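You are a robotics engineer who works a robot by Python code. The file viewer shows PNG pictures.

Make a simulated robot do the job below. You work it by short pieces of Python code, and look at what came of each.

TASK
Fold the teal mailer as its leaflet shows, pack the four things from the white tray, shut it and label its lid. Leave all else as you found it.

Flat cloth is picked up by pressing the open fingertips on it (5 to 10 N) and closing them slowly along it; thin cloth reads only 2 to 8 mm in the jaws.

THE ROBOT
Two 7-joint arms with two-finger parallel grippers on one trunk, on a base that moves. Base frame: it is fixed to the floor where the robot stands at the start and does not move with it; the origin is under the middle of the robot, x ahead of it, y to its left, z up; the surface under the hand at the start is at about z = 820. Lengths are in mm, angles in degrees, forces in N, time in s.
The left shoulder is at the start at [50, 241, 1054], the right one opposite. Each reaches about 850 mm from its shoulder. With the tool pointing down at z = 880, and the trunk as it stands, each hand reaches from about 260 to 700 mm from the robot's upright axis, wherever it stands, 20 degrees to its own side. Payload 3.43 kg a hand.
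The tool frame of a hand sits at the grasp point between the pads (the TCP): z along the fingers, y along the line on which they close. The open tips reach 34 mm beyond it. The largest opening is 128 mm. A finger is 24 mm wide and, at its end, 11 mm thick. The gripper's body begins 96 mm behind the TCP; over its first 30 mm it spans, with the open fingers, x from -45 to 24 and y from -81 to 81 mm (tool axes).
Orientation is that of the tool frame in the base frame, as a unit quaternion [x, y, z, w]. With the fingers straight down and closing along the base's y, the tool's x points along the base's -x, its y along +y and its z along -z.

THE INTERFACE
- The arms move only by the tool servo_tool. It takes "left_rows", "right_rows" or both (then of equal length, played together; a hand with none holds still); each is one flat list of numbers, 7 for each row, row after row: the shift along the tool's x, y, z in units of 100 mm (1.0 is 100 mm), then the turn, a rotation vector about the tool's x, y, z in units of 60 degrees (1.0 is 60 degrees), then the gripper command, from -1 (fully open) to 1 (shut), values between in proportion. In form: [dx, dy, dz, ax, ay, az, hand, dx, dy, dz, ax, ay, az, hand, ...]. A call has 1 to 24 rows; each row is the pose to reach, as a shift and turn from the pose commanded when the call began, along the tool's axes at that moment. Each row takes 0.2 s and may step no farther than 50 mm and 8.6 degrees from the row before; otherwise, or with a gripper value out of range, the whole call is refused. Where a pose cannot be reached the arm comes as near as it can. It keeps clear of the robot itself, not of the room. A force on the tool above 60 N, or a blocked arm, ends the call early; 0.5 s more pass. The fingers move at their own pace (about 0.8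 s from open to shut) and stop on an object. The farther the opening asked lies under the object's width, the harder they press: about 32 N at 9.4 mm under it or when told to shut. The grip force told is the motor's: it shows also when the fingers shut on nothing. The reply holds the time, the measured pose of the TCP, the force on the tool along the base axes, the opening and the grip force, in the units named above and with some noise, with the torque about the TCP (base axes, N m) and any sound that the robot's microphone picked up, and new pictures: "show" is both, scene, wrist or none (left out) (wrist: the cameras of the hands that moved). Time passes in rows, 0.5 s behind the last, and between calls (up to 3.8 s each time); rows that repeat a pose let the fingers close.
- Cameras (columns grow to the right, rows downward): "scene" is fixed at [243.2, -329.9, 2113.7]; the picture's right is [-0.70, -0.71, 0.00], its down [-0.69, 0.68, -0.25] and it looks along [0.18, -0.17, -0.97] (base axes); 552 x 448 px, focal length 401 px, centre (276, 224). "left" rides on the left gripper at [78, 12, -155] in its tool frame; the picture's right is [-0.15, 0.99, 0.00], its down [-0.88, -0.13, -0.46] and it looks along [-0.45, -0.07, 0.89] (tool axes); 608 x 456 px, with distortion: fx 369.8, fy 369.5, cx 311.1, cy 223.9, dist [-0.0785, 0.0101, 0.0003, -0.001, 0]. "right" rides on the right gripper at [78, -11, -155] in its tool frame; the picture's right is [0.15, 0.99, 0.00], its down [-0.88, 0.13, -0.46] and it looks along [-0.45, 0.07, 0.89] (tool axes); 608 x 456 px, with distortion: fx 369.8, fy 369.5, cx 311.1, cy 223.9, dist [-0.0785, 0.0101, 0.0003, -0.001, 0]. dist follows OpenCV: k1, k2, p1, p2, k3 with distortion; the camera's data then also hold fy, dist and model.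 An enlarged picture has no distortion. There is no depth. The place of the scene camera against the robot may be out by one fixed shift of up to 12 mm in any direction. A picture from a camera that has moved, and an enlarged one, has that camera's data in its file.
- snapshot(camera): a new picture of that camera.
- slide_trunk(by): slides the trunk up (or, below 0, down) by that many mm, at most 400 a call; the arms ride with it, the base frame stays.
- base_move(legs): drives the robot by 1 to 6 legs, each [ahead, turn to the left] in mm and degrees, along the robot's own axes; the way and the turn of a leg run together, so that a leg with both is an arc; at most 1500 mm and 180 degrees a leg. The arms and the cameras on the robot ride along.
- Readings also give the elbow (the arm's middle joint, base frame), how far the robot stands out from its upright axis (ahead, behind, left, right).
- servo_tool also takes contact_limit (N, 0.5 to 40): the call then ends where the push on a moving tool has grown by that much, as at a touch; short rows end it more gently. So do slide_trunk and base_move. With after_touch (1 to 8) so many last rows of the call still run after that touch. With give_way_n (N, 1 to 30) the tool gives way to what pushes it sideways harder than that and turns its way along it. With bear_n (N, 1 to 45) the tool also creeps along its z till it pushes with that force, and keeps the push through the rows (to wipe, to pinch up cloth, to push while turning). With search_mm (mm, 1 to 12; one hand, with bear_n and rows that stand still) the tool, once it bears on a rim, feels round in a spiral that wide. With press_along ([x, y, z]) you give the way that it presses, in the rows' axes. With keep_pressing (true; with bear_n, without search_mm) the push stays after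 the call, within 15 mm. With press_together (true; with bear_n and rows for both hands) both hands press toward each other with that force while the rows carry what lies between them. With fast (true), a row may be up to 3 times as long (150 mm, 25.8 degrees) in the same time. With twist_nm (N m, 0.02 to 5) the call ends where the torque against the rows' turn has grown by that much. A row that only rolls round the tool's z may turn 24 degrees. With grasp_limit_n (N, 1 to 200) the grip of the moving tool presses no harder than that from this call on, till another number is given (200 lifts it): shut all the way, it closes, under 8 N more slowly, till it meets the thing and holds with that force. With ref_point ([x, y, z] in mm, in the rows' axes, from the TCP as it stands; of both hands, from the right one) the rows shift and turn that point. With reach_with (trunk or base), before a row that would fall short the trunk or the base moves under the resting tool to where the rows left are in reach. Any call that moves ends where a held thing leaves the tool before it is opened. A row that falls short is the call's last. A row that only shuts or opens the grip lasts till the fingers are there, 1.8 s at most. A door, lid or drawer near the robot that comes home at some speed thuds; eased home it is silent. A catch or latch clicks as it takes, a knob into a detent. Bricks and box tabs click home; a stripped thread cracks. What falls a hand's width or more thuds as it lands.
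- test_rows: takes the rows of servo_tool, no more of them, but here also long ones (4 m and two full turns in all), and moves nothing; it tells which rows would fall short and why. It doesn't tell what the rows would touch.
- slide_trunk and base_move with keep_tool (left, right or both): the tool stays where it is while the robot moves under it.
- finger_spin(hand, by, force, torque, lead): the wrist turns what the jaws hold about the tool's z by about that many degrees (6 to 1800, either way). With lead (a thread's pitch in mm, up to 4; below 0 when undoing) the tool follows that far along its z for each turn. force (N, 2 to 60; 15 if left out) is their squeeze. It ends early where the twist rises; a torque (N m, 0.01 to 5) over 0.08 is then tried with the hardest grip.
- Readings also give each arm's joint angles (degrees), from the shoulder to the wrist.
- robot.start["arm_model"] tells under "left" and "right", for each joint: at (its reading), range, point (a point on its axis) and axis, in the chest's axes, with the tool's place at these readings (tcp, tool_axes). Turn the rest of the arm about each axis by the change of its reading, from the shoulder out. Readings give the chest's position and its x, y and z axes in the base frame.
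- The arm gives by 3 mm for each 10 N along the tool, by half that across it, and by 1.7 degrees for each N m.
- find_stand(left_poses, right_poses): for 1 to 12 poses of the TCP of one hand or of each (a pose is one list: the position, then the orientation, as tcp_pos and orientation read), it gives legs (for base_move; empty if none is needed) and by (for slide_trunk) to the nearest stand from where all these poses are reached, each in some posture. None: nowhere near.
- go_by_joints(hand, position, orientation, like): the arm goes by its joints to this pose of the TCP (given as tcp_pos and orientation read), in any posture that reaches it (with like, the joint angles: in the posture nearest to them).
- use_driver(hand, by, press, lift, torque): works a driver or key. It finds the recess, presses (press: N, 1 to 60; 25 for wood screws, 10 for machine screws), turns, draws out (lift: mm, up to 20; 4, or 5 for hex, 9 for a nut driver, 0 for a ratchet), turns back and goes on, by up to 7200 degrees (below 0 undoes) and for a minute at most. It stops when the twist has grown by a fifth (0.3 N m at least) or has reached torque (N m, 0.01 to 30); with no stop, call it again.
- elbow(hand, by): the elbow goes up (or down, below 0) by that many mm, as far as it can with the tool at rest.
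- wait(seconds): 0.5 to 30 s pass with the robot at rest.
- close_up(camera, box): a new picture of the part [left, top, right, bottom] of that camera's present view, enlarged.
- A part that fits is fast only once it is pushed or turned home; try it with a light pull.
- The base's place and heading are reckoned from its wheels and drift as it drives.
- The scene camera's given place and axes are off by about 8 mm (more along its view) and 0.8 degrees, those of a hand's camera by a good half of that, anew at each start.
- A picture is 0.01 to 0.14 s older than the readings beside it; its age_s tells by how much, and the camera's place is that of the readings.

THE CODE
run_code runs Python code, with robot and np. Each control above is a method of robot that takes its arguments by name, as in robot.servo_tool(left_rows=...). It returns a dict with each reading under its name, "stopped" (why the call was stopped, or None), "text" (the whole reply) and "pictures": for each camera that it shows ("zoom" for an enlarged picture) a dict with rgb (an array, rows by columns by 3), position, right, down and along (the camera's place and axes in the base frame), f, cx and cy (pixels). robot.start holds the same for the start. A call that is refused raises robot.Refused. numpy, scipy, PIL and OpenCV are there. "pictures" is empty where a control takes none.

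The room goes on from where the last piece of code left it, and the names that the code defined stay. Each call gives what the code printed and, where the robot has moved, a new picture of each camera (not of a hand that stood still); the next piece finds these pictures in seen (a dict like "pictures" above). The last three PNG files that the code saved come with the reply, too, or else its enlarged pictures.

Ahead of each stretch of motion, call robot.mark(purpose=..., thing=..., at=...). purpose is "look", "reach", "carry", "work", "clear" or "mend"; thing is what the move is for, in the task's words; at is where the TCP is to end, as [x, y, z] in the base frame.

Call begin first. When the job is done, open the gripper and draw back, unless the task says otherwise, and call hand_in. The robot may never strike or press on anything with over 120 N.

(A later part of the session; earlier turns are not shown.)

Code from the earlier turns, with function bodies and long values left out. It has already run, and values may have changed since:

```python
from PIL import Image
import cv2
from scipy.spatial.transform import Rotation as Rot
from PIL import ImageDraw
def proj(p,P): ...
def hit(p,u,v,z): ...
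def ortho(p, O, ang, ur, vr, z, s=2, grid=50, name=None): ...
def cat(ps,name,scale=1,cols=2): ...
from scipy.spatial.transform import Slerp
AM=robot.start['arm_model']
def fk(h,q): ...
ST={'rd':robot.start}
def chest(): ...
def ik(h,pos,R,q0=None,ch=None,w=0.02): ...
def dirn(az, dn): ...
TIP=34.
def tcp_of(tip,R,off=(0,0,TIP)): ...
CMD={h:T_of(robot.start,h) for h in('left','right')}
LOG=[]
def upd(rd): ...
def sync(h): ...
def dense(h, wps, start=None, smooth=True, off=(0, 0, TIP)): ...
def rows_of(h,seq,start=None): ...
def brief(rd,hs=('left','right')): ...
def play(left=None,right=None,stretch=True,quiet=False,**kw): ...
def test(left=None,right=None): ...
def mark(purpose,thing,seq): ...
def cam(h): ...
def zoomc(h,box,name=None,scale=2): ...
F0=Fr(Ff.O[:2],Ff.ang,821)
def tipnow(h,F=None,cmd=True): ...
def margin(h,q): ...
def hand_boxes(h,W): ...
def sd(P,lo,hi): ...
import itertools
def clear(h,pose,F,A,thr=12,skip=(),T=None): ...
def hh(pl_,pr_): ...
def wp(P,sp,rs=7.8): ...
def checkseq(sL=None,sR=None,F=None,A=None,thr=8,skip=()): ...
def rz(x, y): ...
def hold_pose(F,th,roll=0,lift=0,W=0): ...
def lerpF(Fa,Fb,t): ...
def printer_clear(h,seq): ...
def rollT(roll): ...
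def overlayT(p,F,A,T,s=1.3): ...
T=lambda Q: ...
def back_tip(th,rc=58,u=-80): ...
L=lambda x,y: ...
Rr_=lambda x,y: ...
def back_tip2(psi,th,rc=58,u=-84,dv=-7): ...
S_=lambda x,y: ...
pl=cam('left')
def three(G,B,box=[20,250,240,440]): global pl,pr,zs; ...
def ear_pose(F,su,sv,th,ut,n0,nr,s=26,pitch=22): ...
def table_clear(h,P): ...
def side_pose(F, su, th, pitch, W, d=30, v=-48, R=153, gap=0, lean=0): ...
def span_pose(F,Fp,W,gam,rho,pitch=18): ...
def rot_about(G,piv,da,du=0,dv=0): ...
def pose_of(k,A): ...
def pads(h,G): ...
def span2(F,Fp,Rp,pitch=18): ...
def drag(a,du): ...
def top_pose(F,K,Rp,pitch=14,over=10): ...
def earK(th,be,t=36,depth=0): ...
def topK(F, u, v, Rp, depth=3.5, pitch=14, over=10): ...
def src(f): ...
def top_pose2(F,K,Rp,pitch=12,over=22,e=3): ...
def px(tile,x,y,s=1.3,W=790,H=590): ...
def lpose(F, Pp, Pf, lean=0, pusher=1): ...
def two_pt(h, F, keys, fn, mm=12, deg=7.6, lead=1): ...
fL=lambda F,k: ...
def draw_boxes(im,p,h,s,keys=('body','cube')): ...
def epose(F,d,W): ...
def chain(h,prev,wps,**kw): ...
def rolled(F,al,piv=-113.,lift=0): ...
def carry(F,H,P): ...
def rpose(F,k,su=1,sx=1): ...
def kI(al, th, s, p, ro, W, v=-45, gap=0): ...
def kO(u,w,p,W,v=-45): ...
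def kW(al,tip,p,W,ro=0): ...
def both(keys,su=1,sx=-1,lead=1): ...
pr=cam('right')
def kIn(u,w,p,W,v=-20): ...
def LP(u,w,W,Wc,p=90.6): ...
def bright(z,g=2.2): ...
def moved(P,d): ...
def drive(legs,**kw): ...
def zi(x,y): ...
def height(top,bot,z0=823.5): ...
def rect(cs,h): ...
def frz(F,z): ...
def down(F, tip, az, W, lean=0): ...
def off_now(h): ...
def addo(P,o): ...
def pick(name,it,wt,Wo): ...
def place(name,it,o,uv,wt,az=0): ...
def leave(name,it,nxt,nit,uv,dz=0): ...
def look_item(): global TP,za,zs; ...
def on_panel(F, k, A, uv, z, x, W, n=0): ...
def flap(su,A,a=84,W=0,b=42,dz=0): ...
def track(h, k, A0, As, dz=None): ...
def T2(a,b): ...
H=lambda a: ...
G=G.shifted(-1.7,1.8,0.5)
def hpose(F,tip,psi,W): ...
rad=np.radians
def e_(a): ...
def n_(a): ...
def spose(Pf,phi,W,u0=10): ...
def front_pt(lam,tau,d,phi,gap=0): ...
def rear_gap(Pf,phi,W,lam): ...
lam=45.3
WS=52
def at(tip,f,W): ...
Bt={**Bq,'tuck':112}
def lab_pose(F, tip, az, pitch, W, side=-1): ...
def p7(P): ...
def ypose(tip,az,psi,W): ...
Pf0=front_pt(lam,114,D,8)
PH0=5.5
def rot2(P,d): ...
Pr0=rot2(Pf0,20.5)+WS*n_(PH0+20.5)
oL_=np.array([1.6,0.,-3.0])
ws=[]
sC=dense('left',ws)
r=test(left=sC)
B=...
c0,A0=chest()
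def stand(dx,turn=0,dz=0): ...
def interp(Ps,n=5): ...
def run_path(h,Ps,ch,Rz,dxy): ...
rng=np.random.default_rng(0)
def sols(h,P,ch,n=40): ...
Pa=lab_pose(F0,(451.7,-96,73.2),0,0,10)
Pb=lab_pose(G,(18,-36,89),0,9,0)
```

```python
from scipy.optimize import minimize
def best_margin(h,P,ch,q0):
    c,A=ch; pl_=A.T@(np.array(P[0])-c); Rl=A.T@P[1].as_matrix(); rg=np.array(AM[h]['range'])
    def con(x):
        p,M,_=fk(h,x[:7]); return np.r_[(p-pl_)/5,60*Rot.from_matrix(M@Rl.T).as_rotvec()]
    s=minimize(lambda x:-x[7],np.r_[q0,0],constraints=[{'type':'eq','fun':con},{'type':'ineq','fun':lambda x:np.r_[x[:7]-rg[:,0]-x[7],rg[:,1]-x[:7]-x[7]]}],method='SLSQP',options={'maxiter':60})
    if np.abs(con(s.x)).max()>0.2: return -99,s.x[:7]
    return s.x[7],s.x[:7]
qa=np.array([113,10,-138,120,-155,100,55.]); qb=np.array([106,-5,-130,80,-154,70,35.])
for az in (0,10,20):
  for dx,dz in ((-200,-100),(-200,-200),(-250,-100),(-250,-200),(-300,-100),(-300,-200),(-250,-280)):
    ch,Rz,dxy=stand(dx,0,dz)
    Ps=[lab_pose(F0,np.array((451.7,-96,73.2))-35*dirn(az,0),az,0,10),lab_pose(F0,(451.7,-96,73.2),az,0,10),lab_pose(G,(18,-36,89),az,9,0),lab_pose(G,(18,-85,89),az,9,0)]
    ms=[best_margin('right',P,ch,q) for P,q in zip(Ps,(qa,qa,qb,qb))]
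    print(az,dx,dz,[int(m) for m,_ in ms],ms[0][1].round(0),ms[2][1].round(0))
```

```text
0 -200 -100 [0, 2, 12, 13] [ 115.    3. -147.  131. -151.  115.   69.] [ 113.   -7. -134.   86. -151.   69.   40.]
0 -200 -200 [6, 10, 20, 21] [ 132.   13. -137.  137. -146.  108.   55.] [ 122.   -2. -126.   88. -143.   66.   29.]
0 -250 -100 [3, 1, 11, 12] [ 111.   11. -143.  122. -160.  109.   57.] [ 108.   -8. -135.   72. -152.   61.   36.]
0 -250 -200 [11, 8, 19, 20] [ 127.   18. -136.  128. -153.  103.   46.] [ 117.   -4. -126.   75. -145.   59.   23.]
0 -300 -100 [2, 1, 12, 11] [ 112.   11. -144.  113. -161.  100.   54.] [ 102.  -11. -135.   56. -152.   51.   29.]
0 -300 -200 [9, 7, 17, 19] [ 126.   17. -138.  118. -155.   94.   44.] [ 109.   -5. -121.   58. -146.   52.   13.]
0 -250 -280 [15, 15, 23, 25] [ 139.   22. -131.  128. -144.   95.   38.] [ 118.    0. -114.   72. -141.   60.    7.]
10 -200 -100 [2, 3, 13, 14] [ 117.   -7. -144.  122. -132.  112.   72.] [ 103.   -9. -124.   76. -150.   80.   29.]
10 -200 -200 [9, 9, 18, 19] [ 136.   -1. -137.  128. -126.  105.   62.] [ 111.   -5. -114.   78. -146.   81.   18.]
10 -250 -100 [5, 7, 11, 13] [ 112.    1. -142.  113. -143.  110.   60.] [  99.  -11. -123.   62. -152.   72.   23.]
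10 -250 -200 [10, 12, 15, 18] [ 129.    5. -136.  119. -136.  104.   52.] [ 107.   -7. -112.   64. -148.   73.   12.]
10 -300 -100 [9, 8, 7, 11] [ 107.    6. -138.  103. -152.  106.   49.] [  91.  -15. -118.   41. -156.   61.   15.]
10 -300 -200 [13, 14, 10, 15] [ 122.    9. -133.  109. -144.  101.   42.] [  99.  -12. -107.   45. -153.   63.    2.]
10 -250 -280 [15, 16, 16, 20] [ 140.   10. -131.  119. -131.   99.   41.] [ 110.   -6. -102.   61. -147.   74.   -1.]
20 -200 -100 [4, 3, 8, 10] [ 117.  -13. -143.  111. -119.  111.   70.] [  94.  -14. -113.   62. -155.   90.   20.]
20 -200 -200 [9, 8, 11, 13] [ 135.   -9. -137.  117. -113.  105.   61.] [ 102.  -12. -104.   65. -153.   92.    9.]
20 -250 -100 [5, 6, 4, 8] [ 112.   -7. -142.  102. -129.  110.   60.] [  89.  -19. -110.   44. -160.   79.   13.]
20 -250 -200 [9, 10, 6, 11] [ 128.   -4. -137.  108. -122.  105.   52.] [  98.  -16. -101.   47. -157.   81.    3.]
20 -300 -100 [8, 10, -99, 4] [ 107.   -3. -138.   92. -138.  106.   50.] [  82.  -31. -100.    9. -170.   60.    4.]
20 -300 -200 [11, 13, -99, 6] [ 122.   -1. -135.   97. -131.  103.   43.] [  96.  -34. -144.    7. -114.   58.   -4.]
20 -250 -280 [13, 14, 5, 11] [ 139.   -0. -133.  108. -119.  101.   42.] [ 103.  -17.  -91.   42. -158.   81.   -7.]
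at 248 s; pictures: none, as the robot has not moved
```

```python
DX,DZ=-235,-220
ch,Rz,dxy=stand(DX,0,DZ)
qL=np.array([120,20,-120,80,-130,60,60.])
for az,ln in ((25,-52),(30,-55),(35,-55),(40,-60)):
    Ps=[down(G,(-55,10,135),az,2,ln),down(G,(18,30,76),az,2,ln),down(G,(44,55,76),az,2,ln),down(G,(44,-52,74),az,2,ln),down(G,(-8,55,76),az,2,ln)]
    ms=[best_margin('left',P,ch,qL) for P in Ps]; m0=best_margin('left',Ps[0],chest(),qL)
    print(az,ln,[int(m) for m,_ in ms],ms[2][1].round(0),'now',int(m0[0]),m0[1].round(0),hh(Ps[1],lab_pose(G,(18,-36,89),0,9,10)),hh(Ps[0],lab_pose(G,(18,-36,110),0,9,10)),hh(Ps[0],(*CMD['right'],10)),clear('left',Ps[4],G,B,25))
```

```text
25 -52 [41, 30, -99, 41, 19] [ 105.  -10. -100.    7.  -69.   51.   -8.] now 16 [ 115.   48. -121.  128. -139.   47.   80.] (3, 'body', 'body') (47, 'body', 'body') (133, 'body', 'body') [(-6.1, 'tip+', 'lid'), (-5.7, 'tip-', 'lid'), (6.7, 'tip-', 'back'), (11.2, 'tip+', 'back'), (19.0, 'fin+', 'lid'), (19.0, 'fin-', 'lid')]
30 -55 [44, 34, 8, 45, 25] [ 105.   -7. -106.   11.  -56.   48.  -16.] now 15 [ 115.   52. -123.  128. -144.   40.   78.] (4, 'fin+', 'tip+') (57, 'body', 'body') (143, 'body', 'body') [(-6.5, 'tip+', 'lid'), (-6.5, 'tip-', 'lid'), (6.1, 'tip-', 'back'), (11.7, 'tip+', 'back'), (16.7, 'fin+', 'lid'), (16.7, 'fin-', 'lid')]
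35 -55 [41, 33, -99, 46, 12] [ 108.  -11. -187.   11.   37.   48.  -34.] now 17 [ 116.   54. -125.  126. -140.   32.   69.] (9, 'body', 'fin+') (63, 'tip+', 'tip+') (155, 'body', 'body') [(-6.1, 'tip-', 'lid'), (-5.9, 'tip+', 'lid'), (5.5, 'tip-', 'back'), (11.9, 'tip+', 'back'), (16.7, 'fin+', 'lid'), (16.7, 'fin-', 'lid')]
40 -60 [44, 37, -46, 49, 20] [ 105.   -9. -193.    8.   53.   49.  -45.] now 18 [ 104.   61. -116.  125. -142.   26.   60.] (14, 'fin+', 'tip+') (63, 'tip+', 'tip+') (165, 'body', 'body') [(-6.2, 'tip-', 'lid'), (-5.8, 'tip+', 'lid'), (4.9, 'tip-', 'back'), (12.5, 'tip+', 'back'), (12.7, 'fin+', 'lid'), (12.7, 'fin-', 'lid'), (24.1, 'cube', 'iL'), (24.1, 'cube', 'sL'), (24.4, 'cube', 'oL')]
at 248 s; pictures: none, as the robot has not moved
```

```python
def trows(h,Ps,sh=(0,0,0),n=1):
    seq=[(P[0]+np.array(sh),P[1],P[2]) for P in Ps]
    r=robot.test_rows(**{h+'_rows':rows_of(h,seq)}); return r['text']
cur=(*CMD['right'],10)
for DX,DZ in ((-170,-240),(-190,-240),(-210,-240),(-190,-280),(-190,-200)):
  for az in (0,8):
    ch,Rz,dxy=stand(DX,0,DZ)
    tipL=np.array((451.7,-96,73.2))
    Ps=[lab_pose(F0,tipL-35*dirn(az,0),az,0,10),lab_pose(F0,tipL,az,0,10),lab_pose(F0,tipL+[0,-40,20],az,0,10),lab_pose(G,(18,-36,89),az,9,0),lab_pose(G,(18,-85,89),az,9,0),lab_pose(G,(18,-50,82),0,35,0),lab_pose(G,(-8,55,84),0,35,0),lab_pose(G,(44,55,84),0,35,0)]
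    ms=[best_margin('right',P,ch,q) for P,q in zip(Ps,(qa,qa,qa,qb,qb,qb,qb,qb))]
    c1=(cur[0]+[-DX,0,0],cur[1],10); c2=(cur[0]+[-DX,0,-DZ],cur[1],10)
    seq=[c1,c2]+[(P[0]+[-DX,0,-DZ],P[1],P[2]) for P in Ps]
    print(DX,DZ,az,[int(m) for m,_ in ms],trows('right',seq)[:230])
```

```text
-170 -240 0 [0, 5, 0, 24, 25, 28, 9, 21] right hand would fall short: row 6, 7, 8, 9, 10 (row 6: the arm would meet the other arm; short by 95.0 mm and 8.0 degrees; another posture of the arm reaches the last pose; with reach_with the robot looks for a place from which t
-170 -240 8 [8, 11, 7, 21, 22, 28, 9, 21] right hand would fall short: row 6, 7, 8, 9, 10 (row 6: the arm would meet the other arm; short by 128.0 mm and 11.0 degrees; another posture of the arm reaches the last pose; with reach_with the robot looks for a place from which
-190 -240 0 [4, 8, 3, 23, 24, 27, -1, 17] right hand would fall short: row 6, 7, 8, 9, 10 (row 6: the arm would meet the other arm; short by 121.0 mm and 10.0 degrees; another posture of the arm reaches the last pose; with reach_with the robot looks for a place from which
-190 -240 8 [11, 11, 10, 20, 22, 27, -1, 17] right hand would fall short: row 6, 7, 8, 9, 10 (row 6: the arm would meet the other arm; short by 157.0 mm and 12.0 degrees; another posture of the arm reaches the last pose; with reach_with the robot looks for a place from which
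-210 -240 0 [7, 12, 7, 22, 24, 25, -99, 10] right hand would fall short: row 6, 7, 8, 9, 10 (row 6: the arm would meet the other arm; short by 147.0 mm and 12.0 degrees; another posture of the arm reaches the last pose; with reach_with the robot looks for a place from which
-210 -240 8 [12, 12, 13, 20, 21, 25, -99, 10] right hand would fall short: row 6, 7, 8, 9, 10 (row 6: the arm would meet the other arm; short by 183.0 mm and 14.0 degrees; another posture of the arm reaches the last pose; with reach_with the robot looks for a place from which
-190 -280 0 [4, 9, 5, 25, 27, 25, -99, 13] right hand would fall short: row 6, 7, 8, 9, 10 (row 6: the arm would meet the other arm; short by 109.0 mm and 9.0 degrees; another posture of the arm reaches the last pose; with reach_with the robot looks for a place from which 
-190 -280 8 [12, 14, 11, 21, 23, 25, -99, 13] right hand would fall short: row 6, 7, 8, 9, 10 (row 6: the arm would meet the other arm; short by 148.0 mm and 12.0 degrees; another posture of the arm reaches the last pose; with reach_with the robot looks for a place from which
-190 -200 0 [4, 9, 3, 20, 21, 28, 7, 20] right hand would fall short: row 6, 7, 8, 9, 10 (row 6: the arm would meet the other arm; short by 90.0 mm and 7.0 degrees; another posture of the arm reaches the last pose; with reach_with the robot looks for a place from which t
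-190 -200 8 [9, 8, 10, 19, 20, 28, 7, 20] right hand would fall short: row 6, 7, 8, 9, 10 (row 6: the arm would meet the other arm; short by 117.0 mm and 10.0 degrees; another posture of the arm reaches the last pose; with reach_with the robot looks for a place from which
at 248 s; pictures: scene
```

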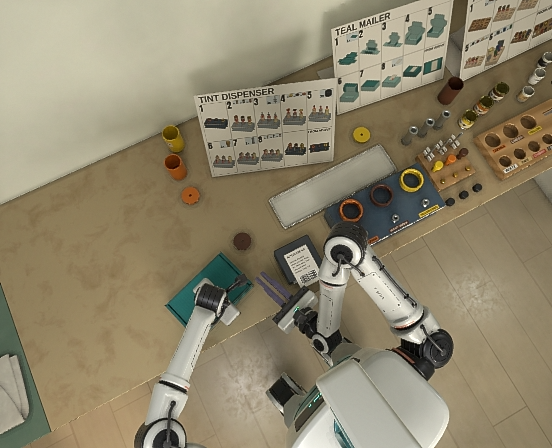

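```python
DX,DZ=-190,-220
ch,Rz,dxy=stand(DX,0,DZ)
RDY=down(G,(-62,12,135),38,3,-55)
print(best_margin('left',RDY,ch,qL),best_margin('left',RDY,chest(),qL))
p0,R0=CMD['left']; t0=tipnow('left',G); print(t0)
sl=Slerp([0,1],Rot.concatenate([R0,RDY[1]]))
s=dense('left',[wp(at(t0+[0,0,28],0.04,66),14),wp(at((-14,-30,122),0.4,36),25),wp(RDY,25)])
checkseq(sL=s,F=G,A=B,thr=8); r=test(left=s)
if 'every row' in r['text']:
    mark('clear','teal mailer: lid',s)
    rd=play(left=s)
    three(G,B,box=[110,200,300,370])
```

```text
(np.float64(53.32376246466724), array([111.02332696,  30.32376246, -90.01170564,  60.66822435,
       -73.39122785,  53.31874589,  -6.51135691])) (np.float64(19.839724980128256), array([ 116.7536417 ,   56.0396513 , -126.25638823,  124.16027502,
       -134.38406985,   27.18583038,   60.96094007]))
[ 10.01396246 -49.27822438  67.40361571]
left n 12 worst err 0.0 min margin 20 end [ 106.   59. -113.  124. -130.   32.   52.] elbow [ 141.  184. 1174.] wrist [ 292.  -68. 1111.]
   0 left [(6.3, 'tip-', 'lid')]
hands apart (84, 'body', 'body', 0)
every row is in reach
t=251.5 stopped=None
  left tip [-62.8  10.7 135.6] cmd-meas [ 1.   1.4 -0.4] dR 0.5 F [-0.4  0.4 -0.9] T [ 0.01 -0.01 -0.01] w 1.8 gf 0.1 q [ 111.   59. -119.  125. -131.   30.   55.]
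  right tip [142.1 -71.6 103.6] cmd-meas [-0.1  1.7  0.7] dR 0.6 F [ 0.   0.6 -1.1] T [0.   0.   0.03] w 10.3 gf 0.1 q [ 113.    5. -137.  140. -154.  101.  148.]
   ["left joints allow a turn about the tool's z of: [260.0, -130.0]"]
at 252 s; pictures: scene, left, f.png
```

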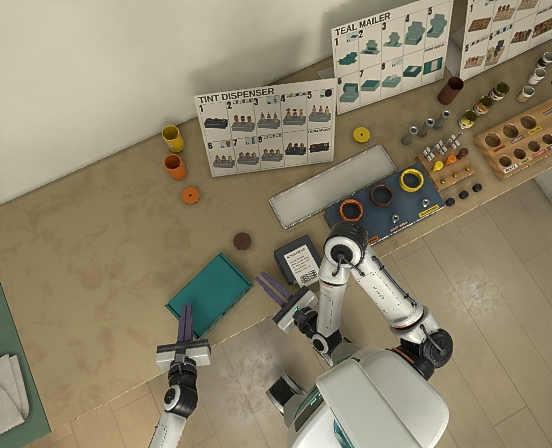

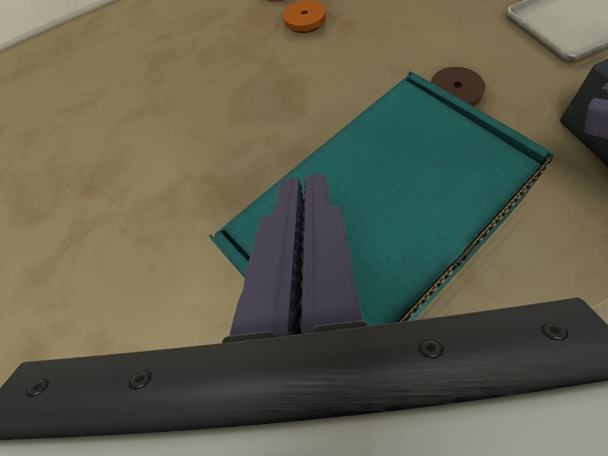

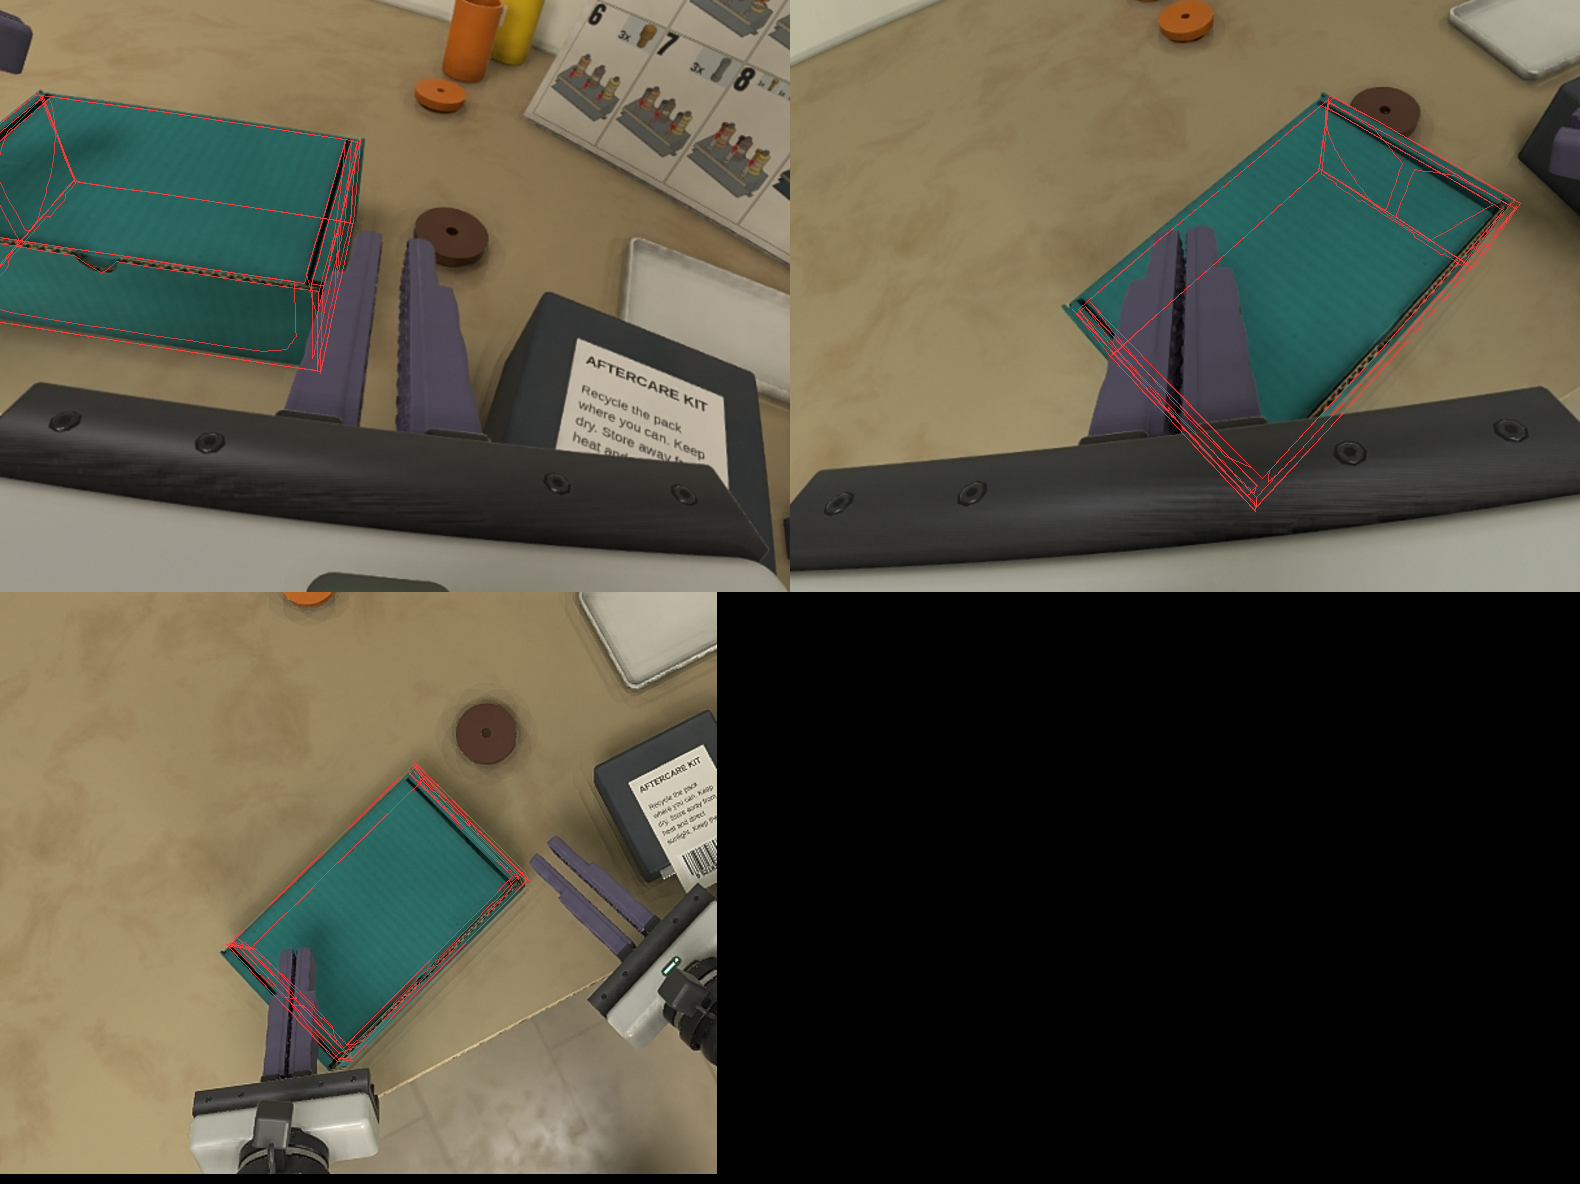

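```python
za=zoomc('scene',[372,45,452,100]); zb=zoomc('scene',[415,45,450,80]); zc=zoomc('scene',[375,55,425,97])
ims=[np.array(Image.fromarray(np.asarray(z['rgb']).astype(np.uint8)).resize((int(z['rgb'].shape[1]*1.4),int(z['rgb'].shape[0]*1.4)),Image.BICUBIC)) for z in (za,zb,zc)]
cat(ims,'leaf.png'); print([i.shape for i in ims])
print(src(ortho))
pr_before,pl_before=pr,pl
```

```text
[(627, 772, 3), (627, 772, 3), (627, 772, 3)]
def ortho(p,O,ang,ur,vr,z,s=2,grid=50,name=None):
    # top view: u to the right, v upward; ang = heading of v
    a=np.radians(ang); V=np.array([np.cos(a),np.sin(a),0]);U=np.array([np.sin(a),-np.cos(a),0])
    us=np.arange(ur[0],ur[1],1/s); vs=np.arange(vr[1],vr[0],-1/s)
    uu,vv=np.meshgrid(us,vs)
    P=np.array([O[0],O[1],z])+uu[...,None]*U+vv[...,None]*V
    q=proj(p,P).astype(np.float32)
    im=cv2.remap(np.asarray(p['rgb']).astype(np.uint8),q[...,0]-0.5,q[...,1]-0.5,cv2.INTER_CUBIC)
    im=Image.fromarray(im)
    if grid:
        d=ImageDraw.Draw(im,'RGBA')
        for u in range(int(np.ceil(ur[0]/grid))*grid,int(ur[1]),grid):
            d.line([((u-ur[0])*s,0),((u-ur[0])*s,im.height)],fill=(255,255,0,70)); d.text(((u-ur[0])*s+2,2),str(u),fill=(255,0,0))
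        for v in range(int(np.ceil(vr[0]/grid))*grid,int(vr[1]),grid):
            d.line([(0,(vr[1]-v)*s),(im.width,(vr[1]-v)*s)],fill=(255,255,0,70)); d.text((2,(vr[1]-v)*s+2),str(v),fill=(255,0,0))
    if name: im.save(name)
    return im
at 252 s; pictures: leaf.png
```

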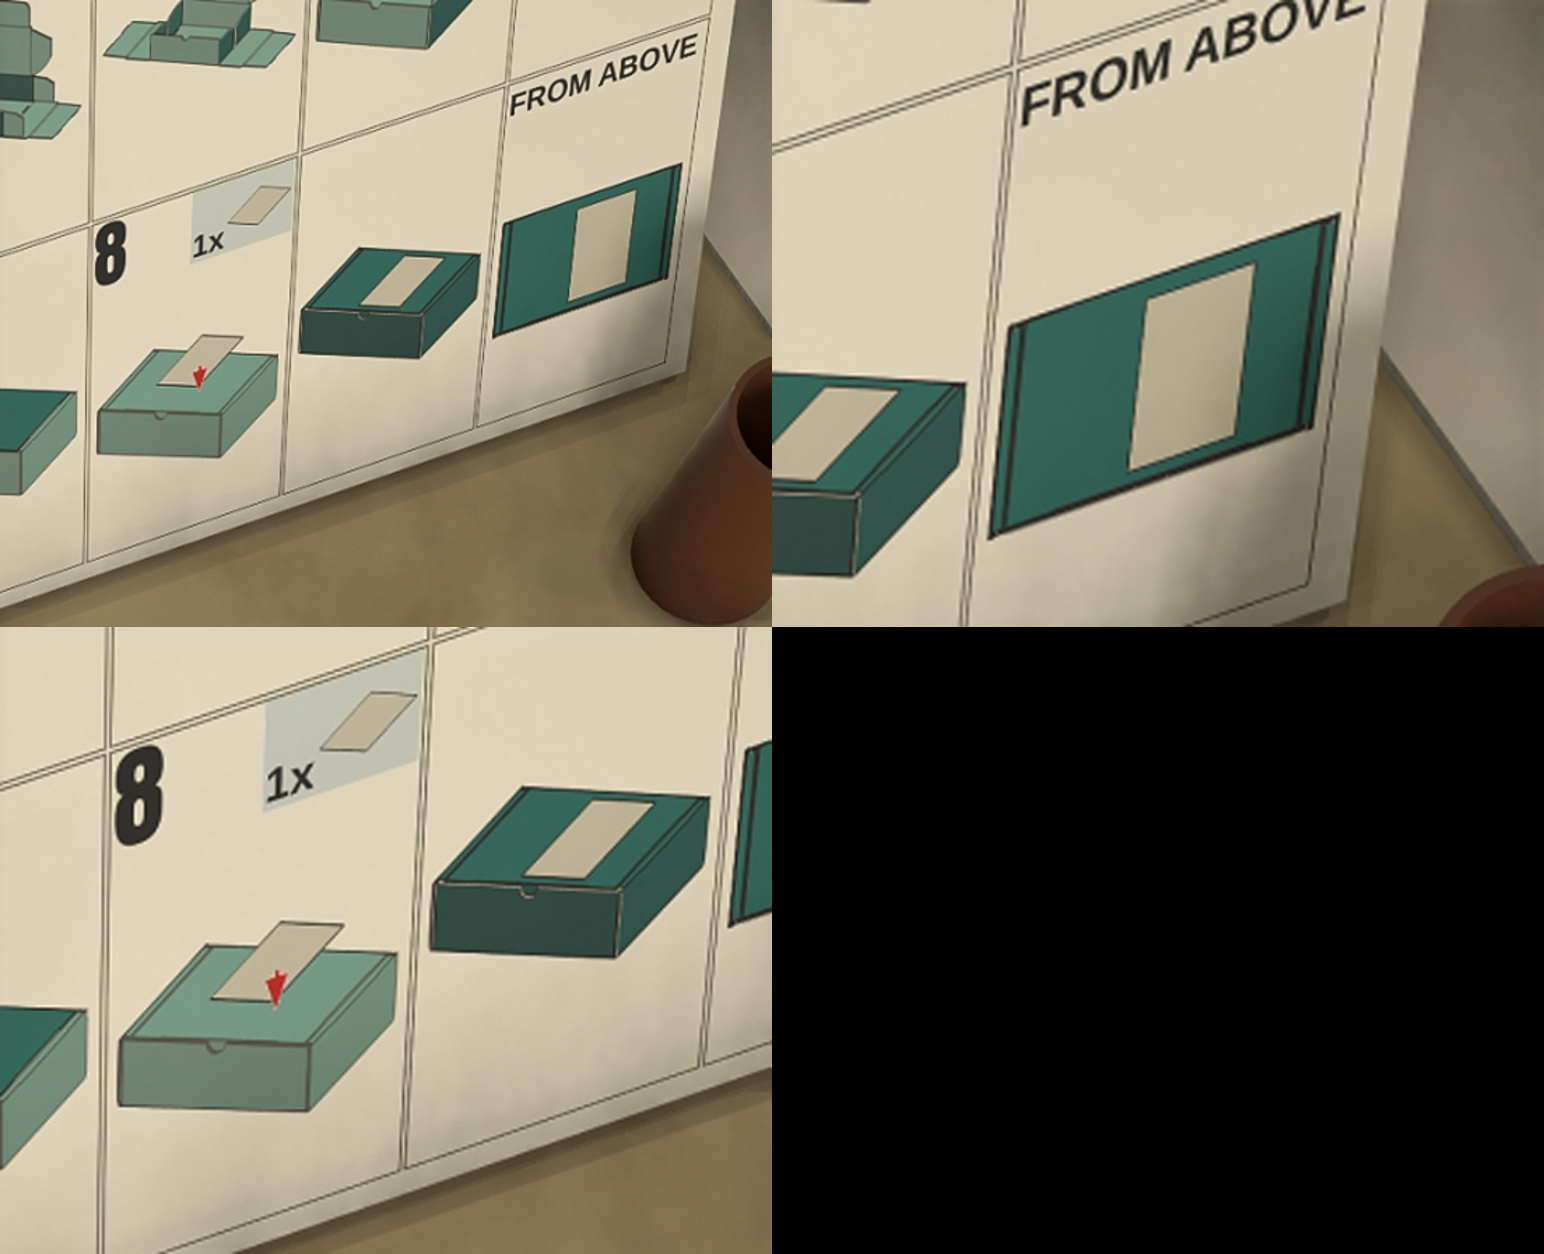

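```python
Hm=cv2.getPerspectiveTransform(np.float32([(1010,326),(1339,213),(1312,428),(990,539)]),np.float32([(-113.4,70.2),(113.4,70.2),(113.4,-70.2),(-113.4,-70.2)]))
q_=cv2.perspectiveTransform(np.float32([[(1147,299),(1255,262),(1234,435),(1128,471)]]),Hm)[0]; print(q_.round(1),q_.mean(0))
# reference marks seen by the right camera before the base moves
zr0=zoomc('right',[420,215,608,356]); Image.fromarray(np.asarray(zr0['rgb']).astype(np.uint8)).save('zr0.png')
tipL=np.array((451.7,-96,73.2))
robot.mark(purpose='reach',thing='label',at=[float(x) for x in CMD['right'][0].round(1)])
rd=robot.base_move(legs=[[DX,0]],keep_tool='both'); upd(rd); LOG.append(rd); brief(rd); print(rd['robot x, y, heading'],rd['chest position'])
if not rd['stopped']:
    rd=robot.slide_trunk(by=DZ,keep_tool='both'); upd(rd); LOG.append(rd); brief(rd); print(rd['robot x, y, heading'],rd['chest position'])
print(rd['text'])
```

```text
[[-17.5  56.8]
 [ 57.1  56.7]
 [ 56.7 -56.4]
 [-17.9 -56. ]] [19.58326    0.2883396]
t=255.9 stopped=None
  left tip [-59.4  11.3 136.4] cmd-meas [-2.5  0.7 -1.3] dR 0.5 F [ 0.1 -0.2 -0.3] T [ 0.02 -0.02  0.02] w 1.8 gf 0.1 q [ 102.   35. -114.   75.  -72.   21.   -5.]
  right tip [144.4 -72.2 102.3] cmd-meas [-2.3  2.3  2. ] dR 0.6 F [-0.2  0.2 -0.9] T [-0.01  0.04 -0.01] w 10.3 gf 0.1 q [ 114.   11. -142.  107. -158.   65.  135.]
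[-265.2, -313.1, -0.1] [-267.9, -315.0, 1135.1]
t=259.7 stopped=None
  left tip [-59.2  10.9 137.7] cmd-meas [-2.5  1.1 -2.5] dR 0.6 F [0.  0.  0.6] T [0.01 0.01 0.01] w 1.8 gf 0.1 q [ 118.   30. -104.   62.  -60.   47.  -10.]
  right tip [144.2 -71.6 104.5] cmd-meas [-2.1  1.7 -0.2] dR 0.6 F [0.1 0.5 0.2] T [-0.02 -0.03  0.01] w 10.3 gf 0.0 q [ 144.   16. -134.  107. -125.   51.  109.]
[-265.3, -313.1, -0.1] [-267.8, -315.5, 915.3]
clock: 259.7
left_tcp_pos: [444.4, -188.1, 978.0]
left_orientation: [0.837, -0.288, 0.44, 0.15]
left_contact_force: [0.0, 0.0, 0.6]
left_torque: [0.01, -0.01, 0.01]
left_gripper_width: 1.8
left_finger_force: 0.1
left_joint angles: [118.3, 30.2, -104.4, 61.6, -60.5, 47.1, -9.8]
left_elbow: [30.8, 63.6, 1041.3]
right_tcp_pos: [354.1, -409.6, 937.9]
right_orientation: [0.826, 0.004, 0.563, -0.001]
right_contact_force: [0.5, -0.1, 0.2]
right_torque: [-0.03, 0.02, 0.01]
right_gripper_width: 10.3
right_finger_force: 0.0
right_joint angles: [143.7, 16.4, -134.5, 106.8, -125.1, 50.8, 108.9]
right_elbow: [-30.2, -630.1, 1150.0]
trunk travel left (down, up): [-86.0, 315.0]
robot x, y, heading: [-265.3, -313.1, -0.1]
stands out: [746.0, 280.0, 448.0, 381.0]
chest position: [-267.8, -315.5, 915.3]
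chest axes: [[1.0, -0.002, 0.0002], [0.002, 1.0, 0.0], [-0.0002, 0.0, 1.0]]
at 260 s; pictures: scene, zr0.png
```

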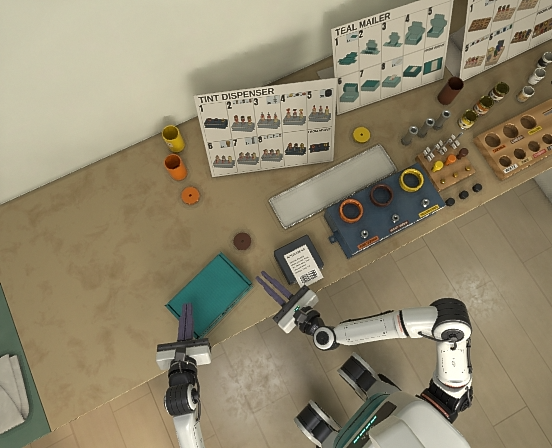

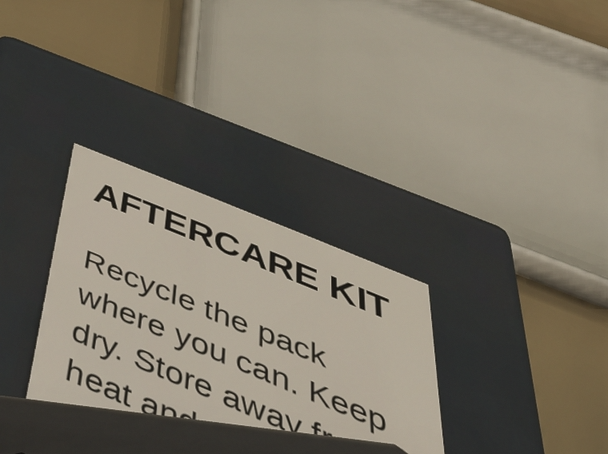

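```python
sync('left'); sync('right')
three(G,B,box=[150,220,340,370])
zr1=zoomc('right',[420,215,608,356]); 
def regist(pa,pb,F,ur,vr,z):
    a=np.array(ortho(pa,F.O,F.ang,ur,vr,821+z,s=4,grid=0).convert('L')).astype(np.float32); b=np.array(ortho(pb,F.O,F.ang,ur,vr,821+z,s=4,grid=0).convert('L')).astype(np.float32)
    Wm=np.eye(2,3,dtype=np.float32); cc,Wm=cv2.findTransformECC(a,b,Wm,cv2.MOTION_EUCLIDEAN,(3,200,1e-6),None,5)
    c=np.array([a.shape[1]/2,a.shape[0]/2,1]); d=(Wm@c-c[:2])/4
    return round(cc,3),(round(d[0],1),round(-d[1],1)),round(-np.degrees(np.arctan2(Wm[1,0],Wm[0,0])),2)
print(F0.O,F0.ang)
print('label',regist(zr0,zr1,F0,(410,495),(-45,10),73.2))
print('box r',regist(pr_before,pr,G,(20,118),(-80,78),75))
print('box l',regist(pl_before,pl,G,(20,120),(-78,78),75))
for z,pts in((zr0,[(74,143.5),(428.5,285)]),): print([F0.inv(hit(z,a,b,821+73.2)).round(1) for a,b in pts])
Image.fromarray(np.asarray(zr1['rgb']).astype(np.uint8)).save('zr1.png')
```

```text
[ 509.59062232 -113.89267289  821.        ] -17.939400704568065
label (0.978, (np.float64(-0.2), np.float64(-3.6)), np.float32(-0.07))
box r (0.923, (np.float64(0.2), np.float64(-3.0)), np.float32(-0.07))
box l (0.963, (np.float64(-1.8), np.float64(-1.7)), np.float32(0.11))
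[array([412.3,   1.8,  73.2]), array([489.1,   2.1,  73.2])]
at 260 s; pictures: f.png, zr1.png
```

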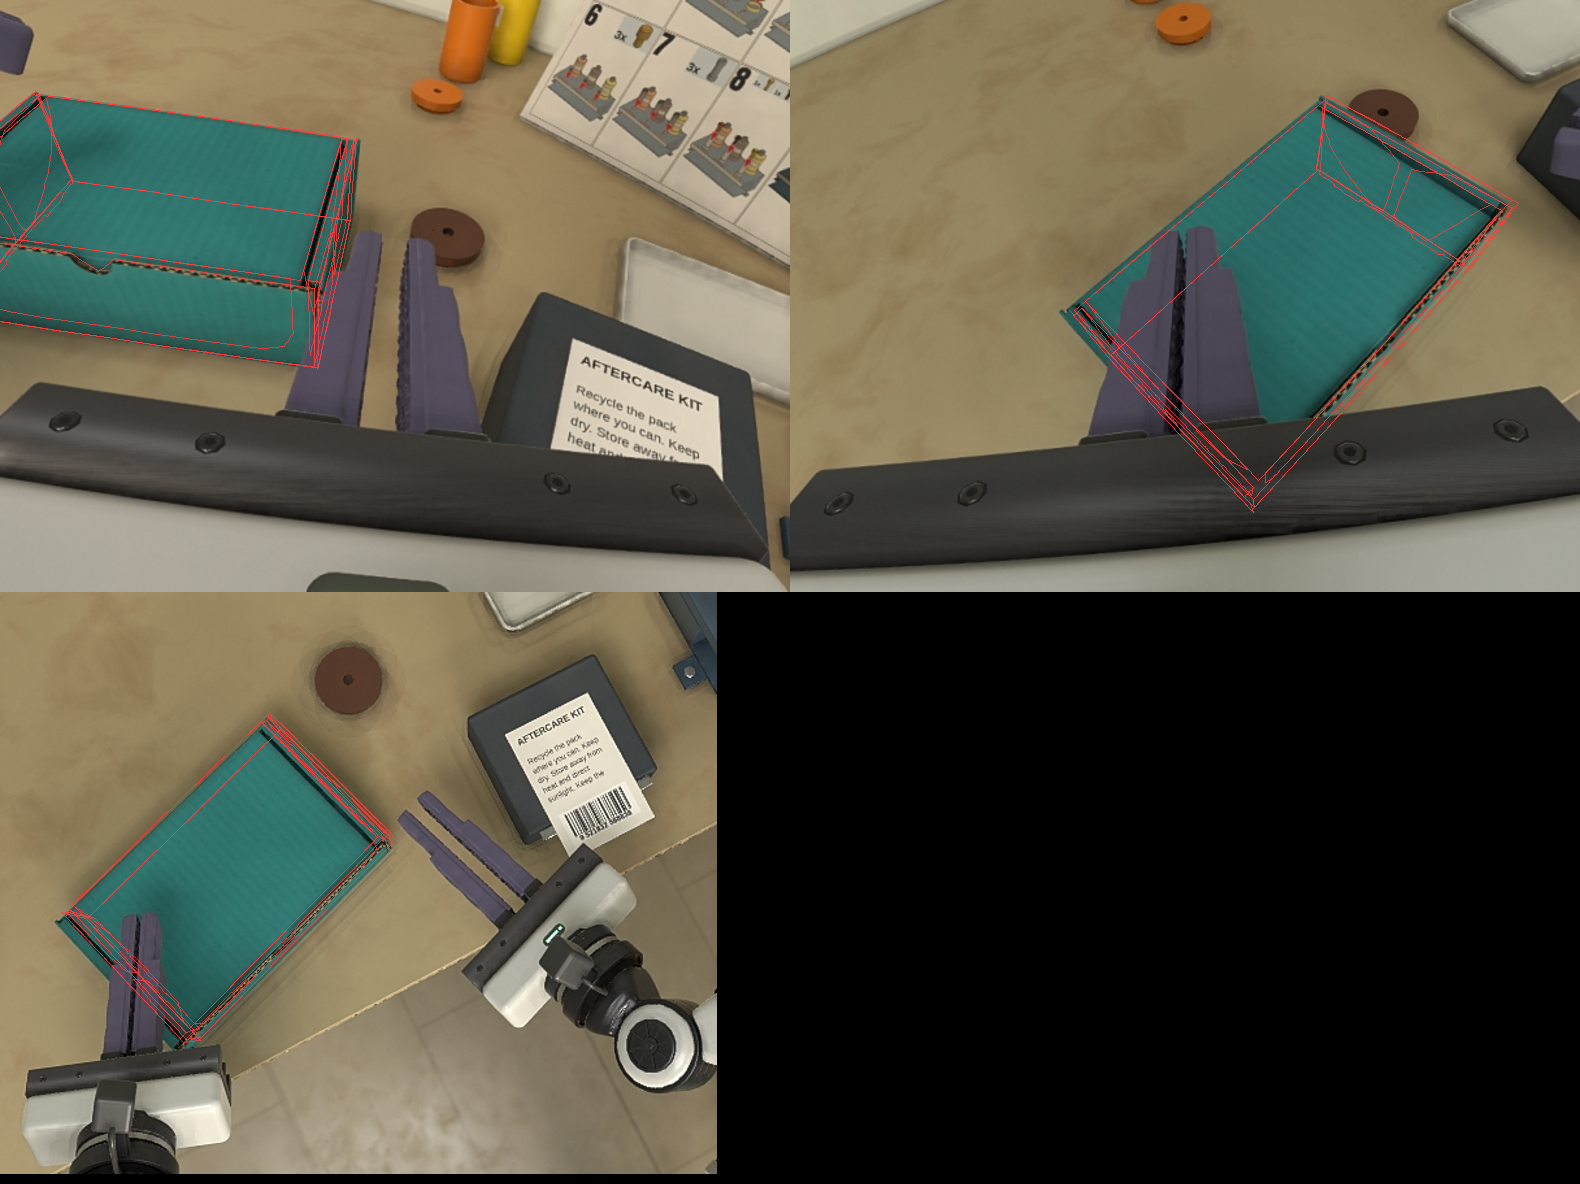

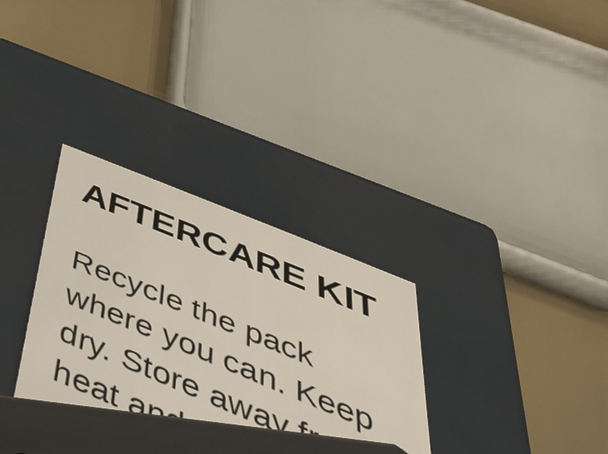

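```python
G=G.shifted(-0.8,-2.4,-0.5); ST['F']=G
def obst(h,P):
    p,R,W=P; m=(1e9,)
    for n,(lo,hi) in hand_boxes(h,W).items():
        Q=np.array(list(itertools.product(*[np.linspace(a_,b_,7) for a_,b_ in zip(lo,hi)]))); Q=F0.inv(p+R.apply(Q))
        for nm,(l2,h2) in {'printer':((392,-94,0),(518,25,73)),'label':((412,-118,72.9),(490,0,73.5)),'table':((-900,-150,-40),(1500,600,0)),'disp':((599,-130,0),(950,60,112))}.items():
            m=min(m,(round(float(sd(Q,np.array(l2),np.array(h2)).min()),1),n,nm))
    return m
p0,R0=CMD['right']; t0=tipnow('right',F0); print(t0)
PG=lab_pose(F0,(451,-134,73.2),0,0,16)
sl=Slerp([0,1],Rot.concatenate([R0,PG[1]]))
def at0(tip,f,W): R=sl(f); return (tcp_of(F0.P(tip),R),R,W)
s=dense('right',[wp(at0((345,-105,104),0.38,12),26),wp(at0((420,-146,86),0.82,16),26),wp(PG,14)])
for P in s: print(F0.inv(P[0]+P[1].apply([0,0,34])).round(0),obst('right',P),clear('right',P,G,B,15))
checkseq(sR=s,F=G,A=B,thr=-99); r=test(right=s)
if 'every row' in r['text'] and min(obst('right',P)[0] for P in s)>10:
    mark('reach','label',s)
    rd=play(right=s)
    print(tipnow('right',F0,False).round(1),off_now('right').round(1),pads('right',F0))
    pr=cam('right'); z1=zoomc('right',[200,110,460,305]); zs=zoomc('scene',[255,215,365,305])
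    cat([np.asarray(z1['rgb']).astype(np.uint8),np.asarray(zs['rgb']).astype(np.uint8)],'g.png')
```

```text
[319.27719499 -26.80738982 104.46987857]
[325. -46. 104.] (50.6, 'fin+', 'printer') []
[331. -63. 104.] (48.4, 'tip+', 'printer') []
[337. -80. 104.] (44.5, 'tip+', 'printer') []
[342. -95. 104.] (42.0, 'tip+', 'printer') []
[ 347. -109.  104.] (42.2, 'tip+', 'printer') []
[ 356. -121.  102.] (43.4, 'tip+', 'printer') []
[ 371. -133.   99.] (39.1, 'tip+', 'label') []
[ 388. -141.   95.] (32.3, 'tip-', 'label') []
[ 404. -146.   91.] (30.3, 'tip-', 'label') []
[ 418. -147.   87.] (29.7, 'tip-', 'label') []
[ 429. -143.   83.] (25.6, 'tip-', 'label') []
[ 440. -139.   78.] (21.3, 'tip-', 'label') [(13.6, 'body', 'table')]
[ 451. -134.   73.] (17.8, 'tip+', 'label') [(6.2, 'body', 'table')]
right n 13 worst err 0.0 min margin 2 end [ 150.   -5. -145.  140. -131.   92.   72.] elbow [ -51. -521. 1174.] wrist [ -14. -419.  894.]
hands apart (172, 'body', 'body', 0)
every row is in reach
t=262.8 stopped=None
  left tip [-58.5  12.  137. ] cmd-meas [-0.1  0.8  0.7] dR 0.0 F [0.2 0.  1.1] T [0.02 0.01 0.02] w 1.8 gf 0.0 q [ 118.   30. -104.   61.  -60.   47.  -10.]
  right tip [ 239.5 -211.4   71.6] cmd-meas [-1.6  0.8  1.6] dR 0.2 F [1.1 0.1 0.1] T [ 0.02 -0.03  0.01] w 16.0 gf 0.1 q [ 146.    1. -142.  140. -134.   97.   67.]
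   ["right joints allow a turn about the tool's z of: [130.0, -240.0]"]
[ 452.8 -134.3   71.6] [0.8 1.6 1.6] (array([ 452.8, -134.3,   63.6]), array([ 452.8, -134.3,   79.6]))
at 263 s; pictures: scene, right, g.png
```

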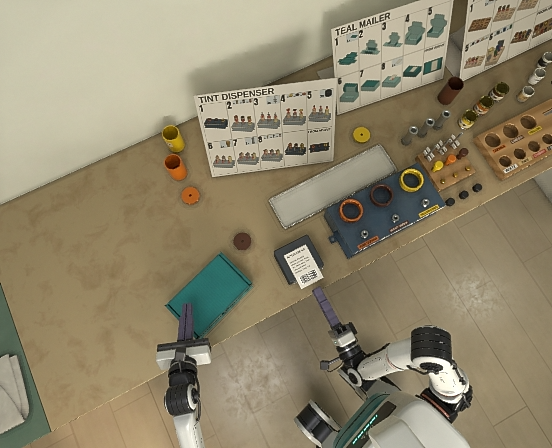

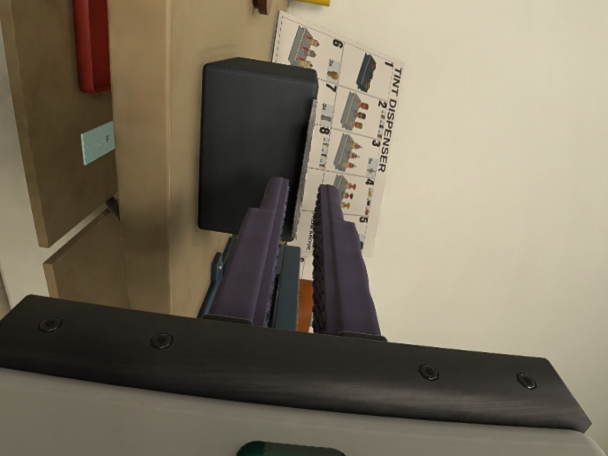

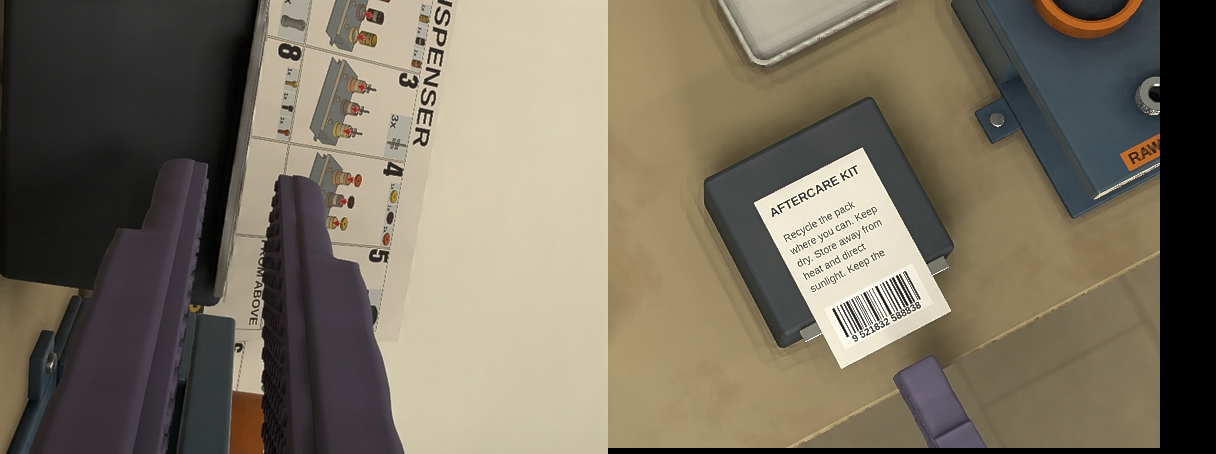

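```python
z1=zoomc('right',[240,90,400,260]); z2=zoomc('right',[265,215,335,285])
def rot90(z): return np.ascontiguousarray(np.rot90(np.asarray(z['rgb']).astype(np.uint8),1))
def draw(z,pts,s=1.6):
    im=Image.fromarray(np.asarray(z['rgb']).astype(np.uint8)); im=im.resize((int(im.width*s),int(im.height*s)),Image.BICUBIC); d=ImageDraw.Draw(im)
    for P,c in pts:
        x,y=proj(z,F0.P(np.array(P,float)))*s; d.ellipse([x-3,y-3,x+3,y+3],outline=c)
    return np.array(im)
pts=[((412.3,-117.5,73.2),'red'),((489,-117.5,73.2),'red'),((412.3,-2,73.2),'lime'),((489,-2,73.2),'lime'),((440.8,-134.3,63.6),'cyan'),((440.8,-134.3,79.6),'cyan')]
cat([draw(z1,pts),draw(z2,pts)],'g.png')
zs=zoomc('scene',[275,245,345,305])
a=np.array(ortho(zs,F0.O,F0.ang,(385,505),(-175,-75),821+73.2,s=7,grid=10)); b=np.array(ortho(zs,F0.O,F0.ang,(385,505),(-175,-75),821+90.6,s=7,grid=10))
cat([a,b],'o.png')
```

```text
at 263 s; pictures: g.png, o.png
```

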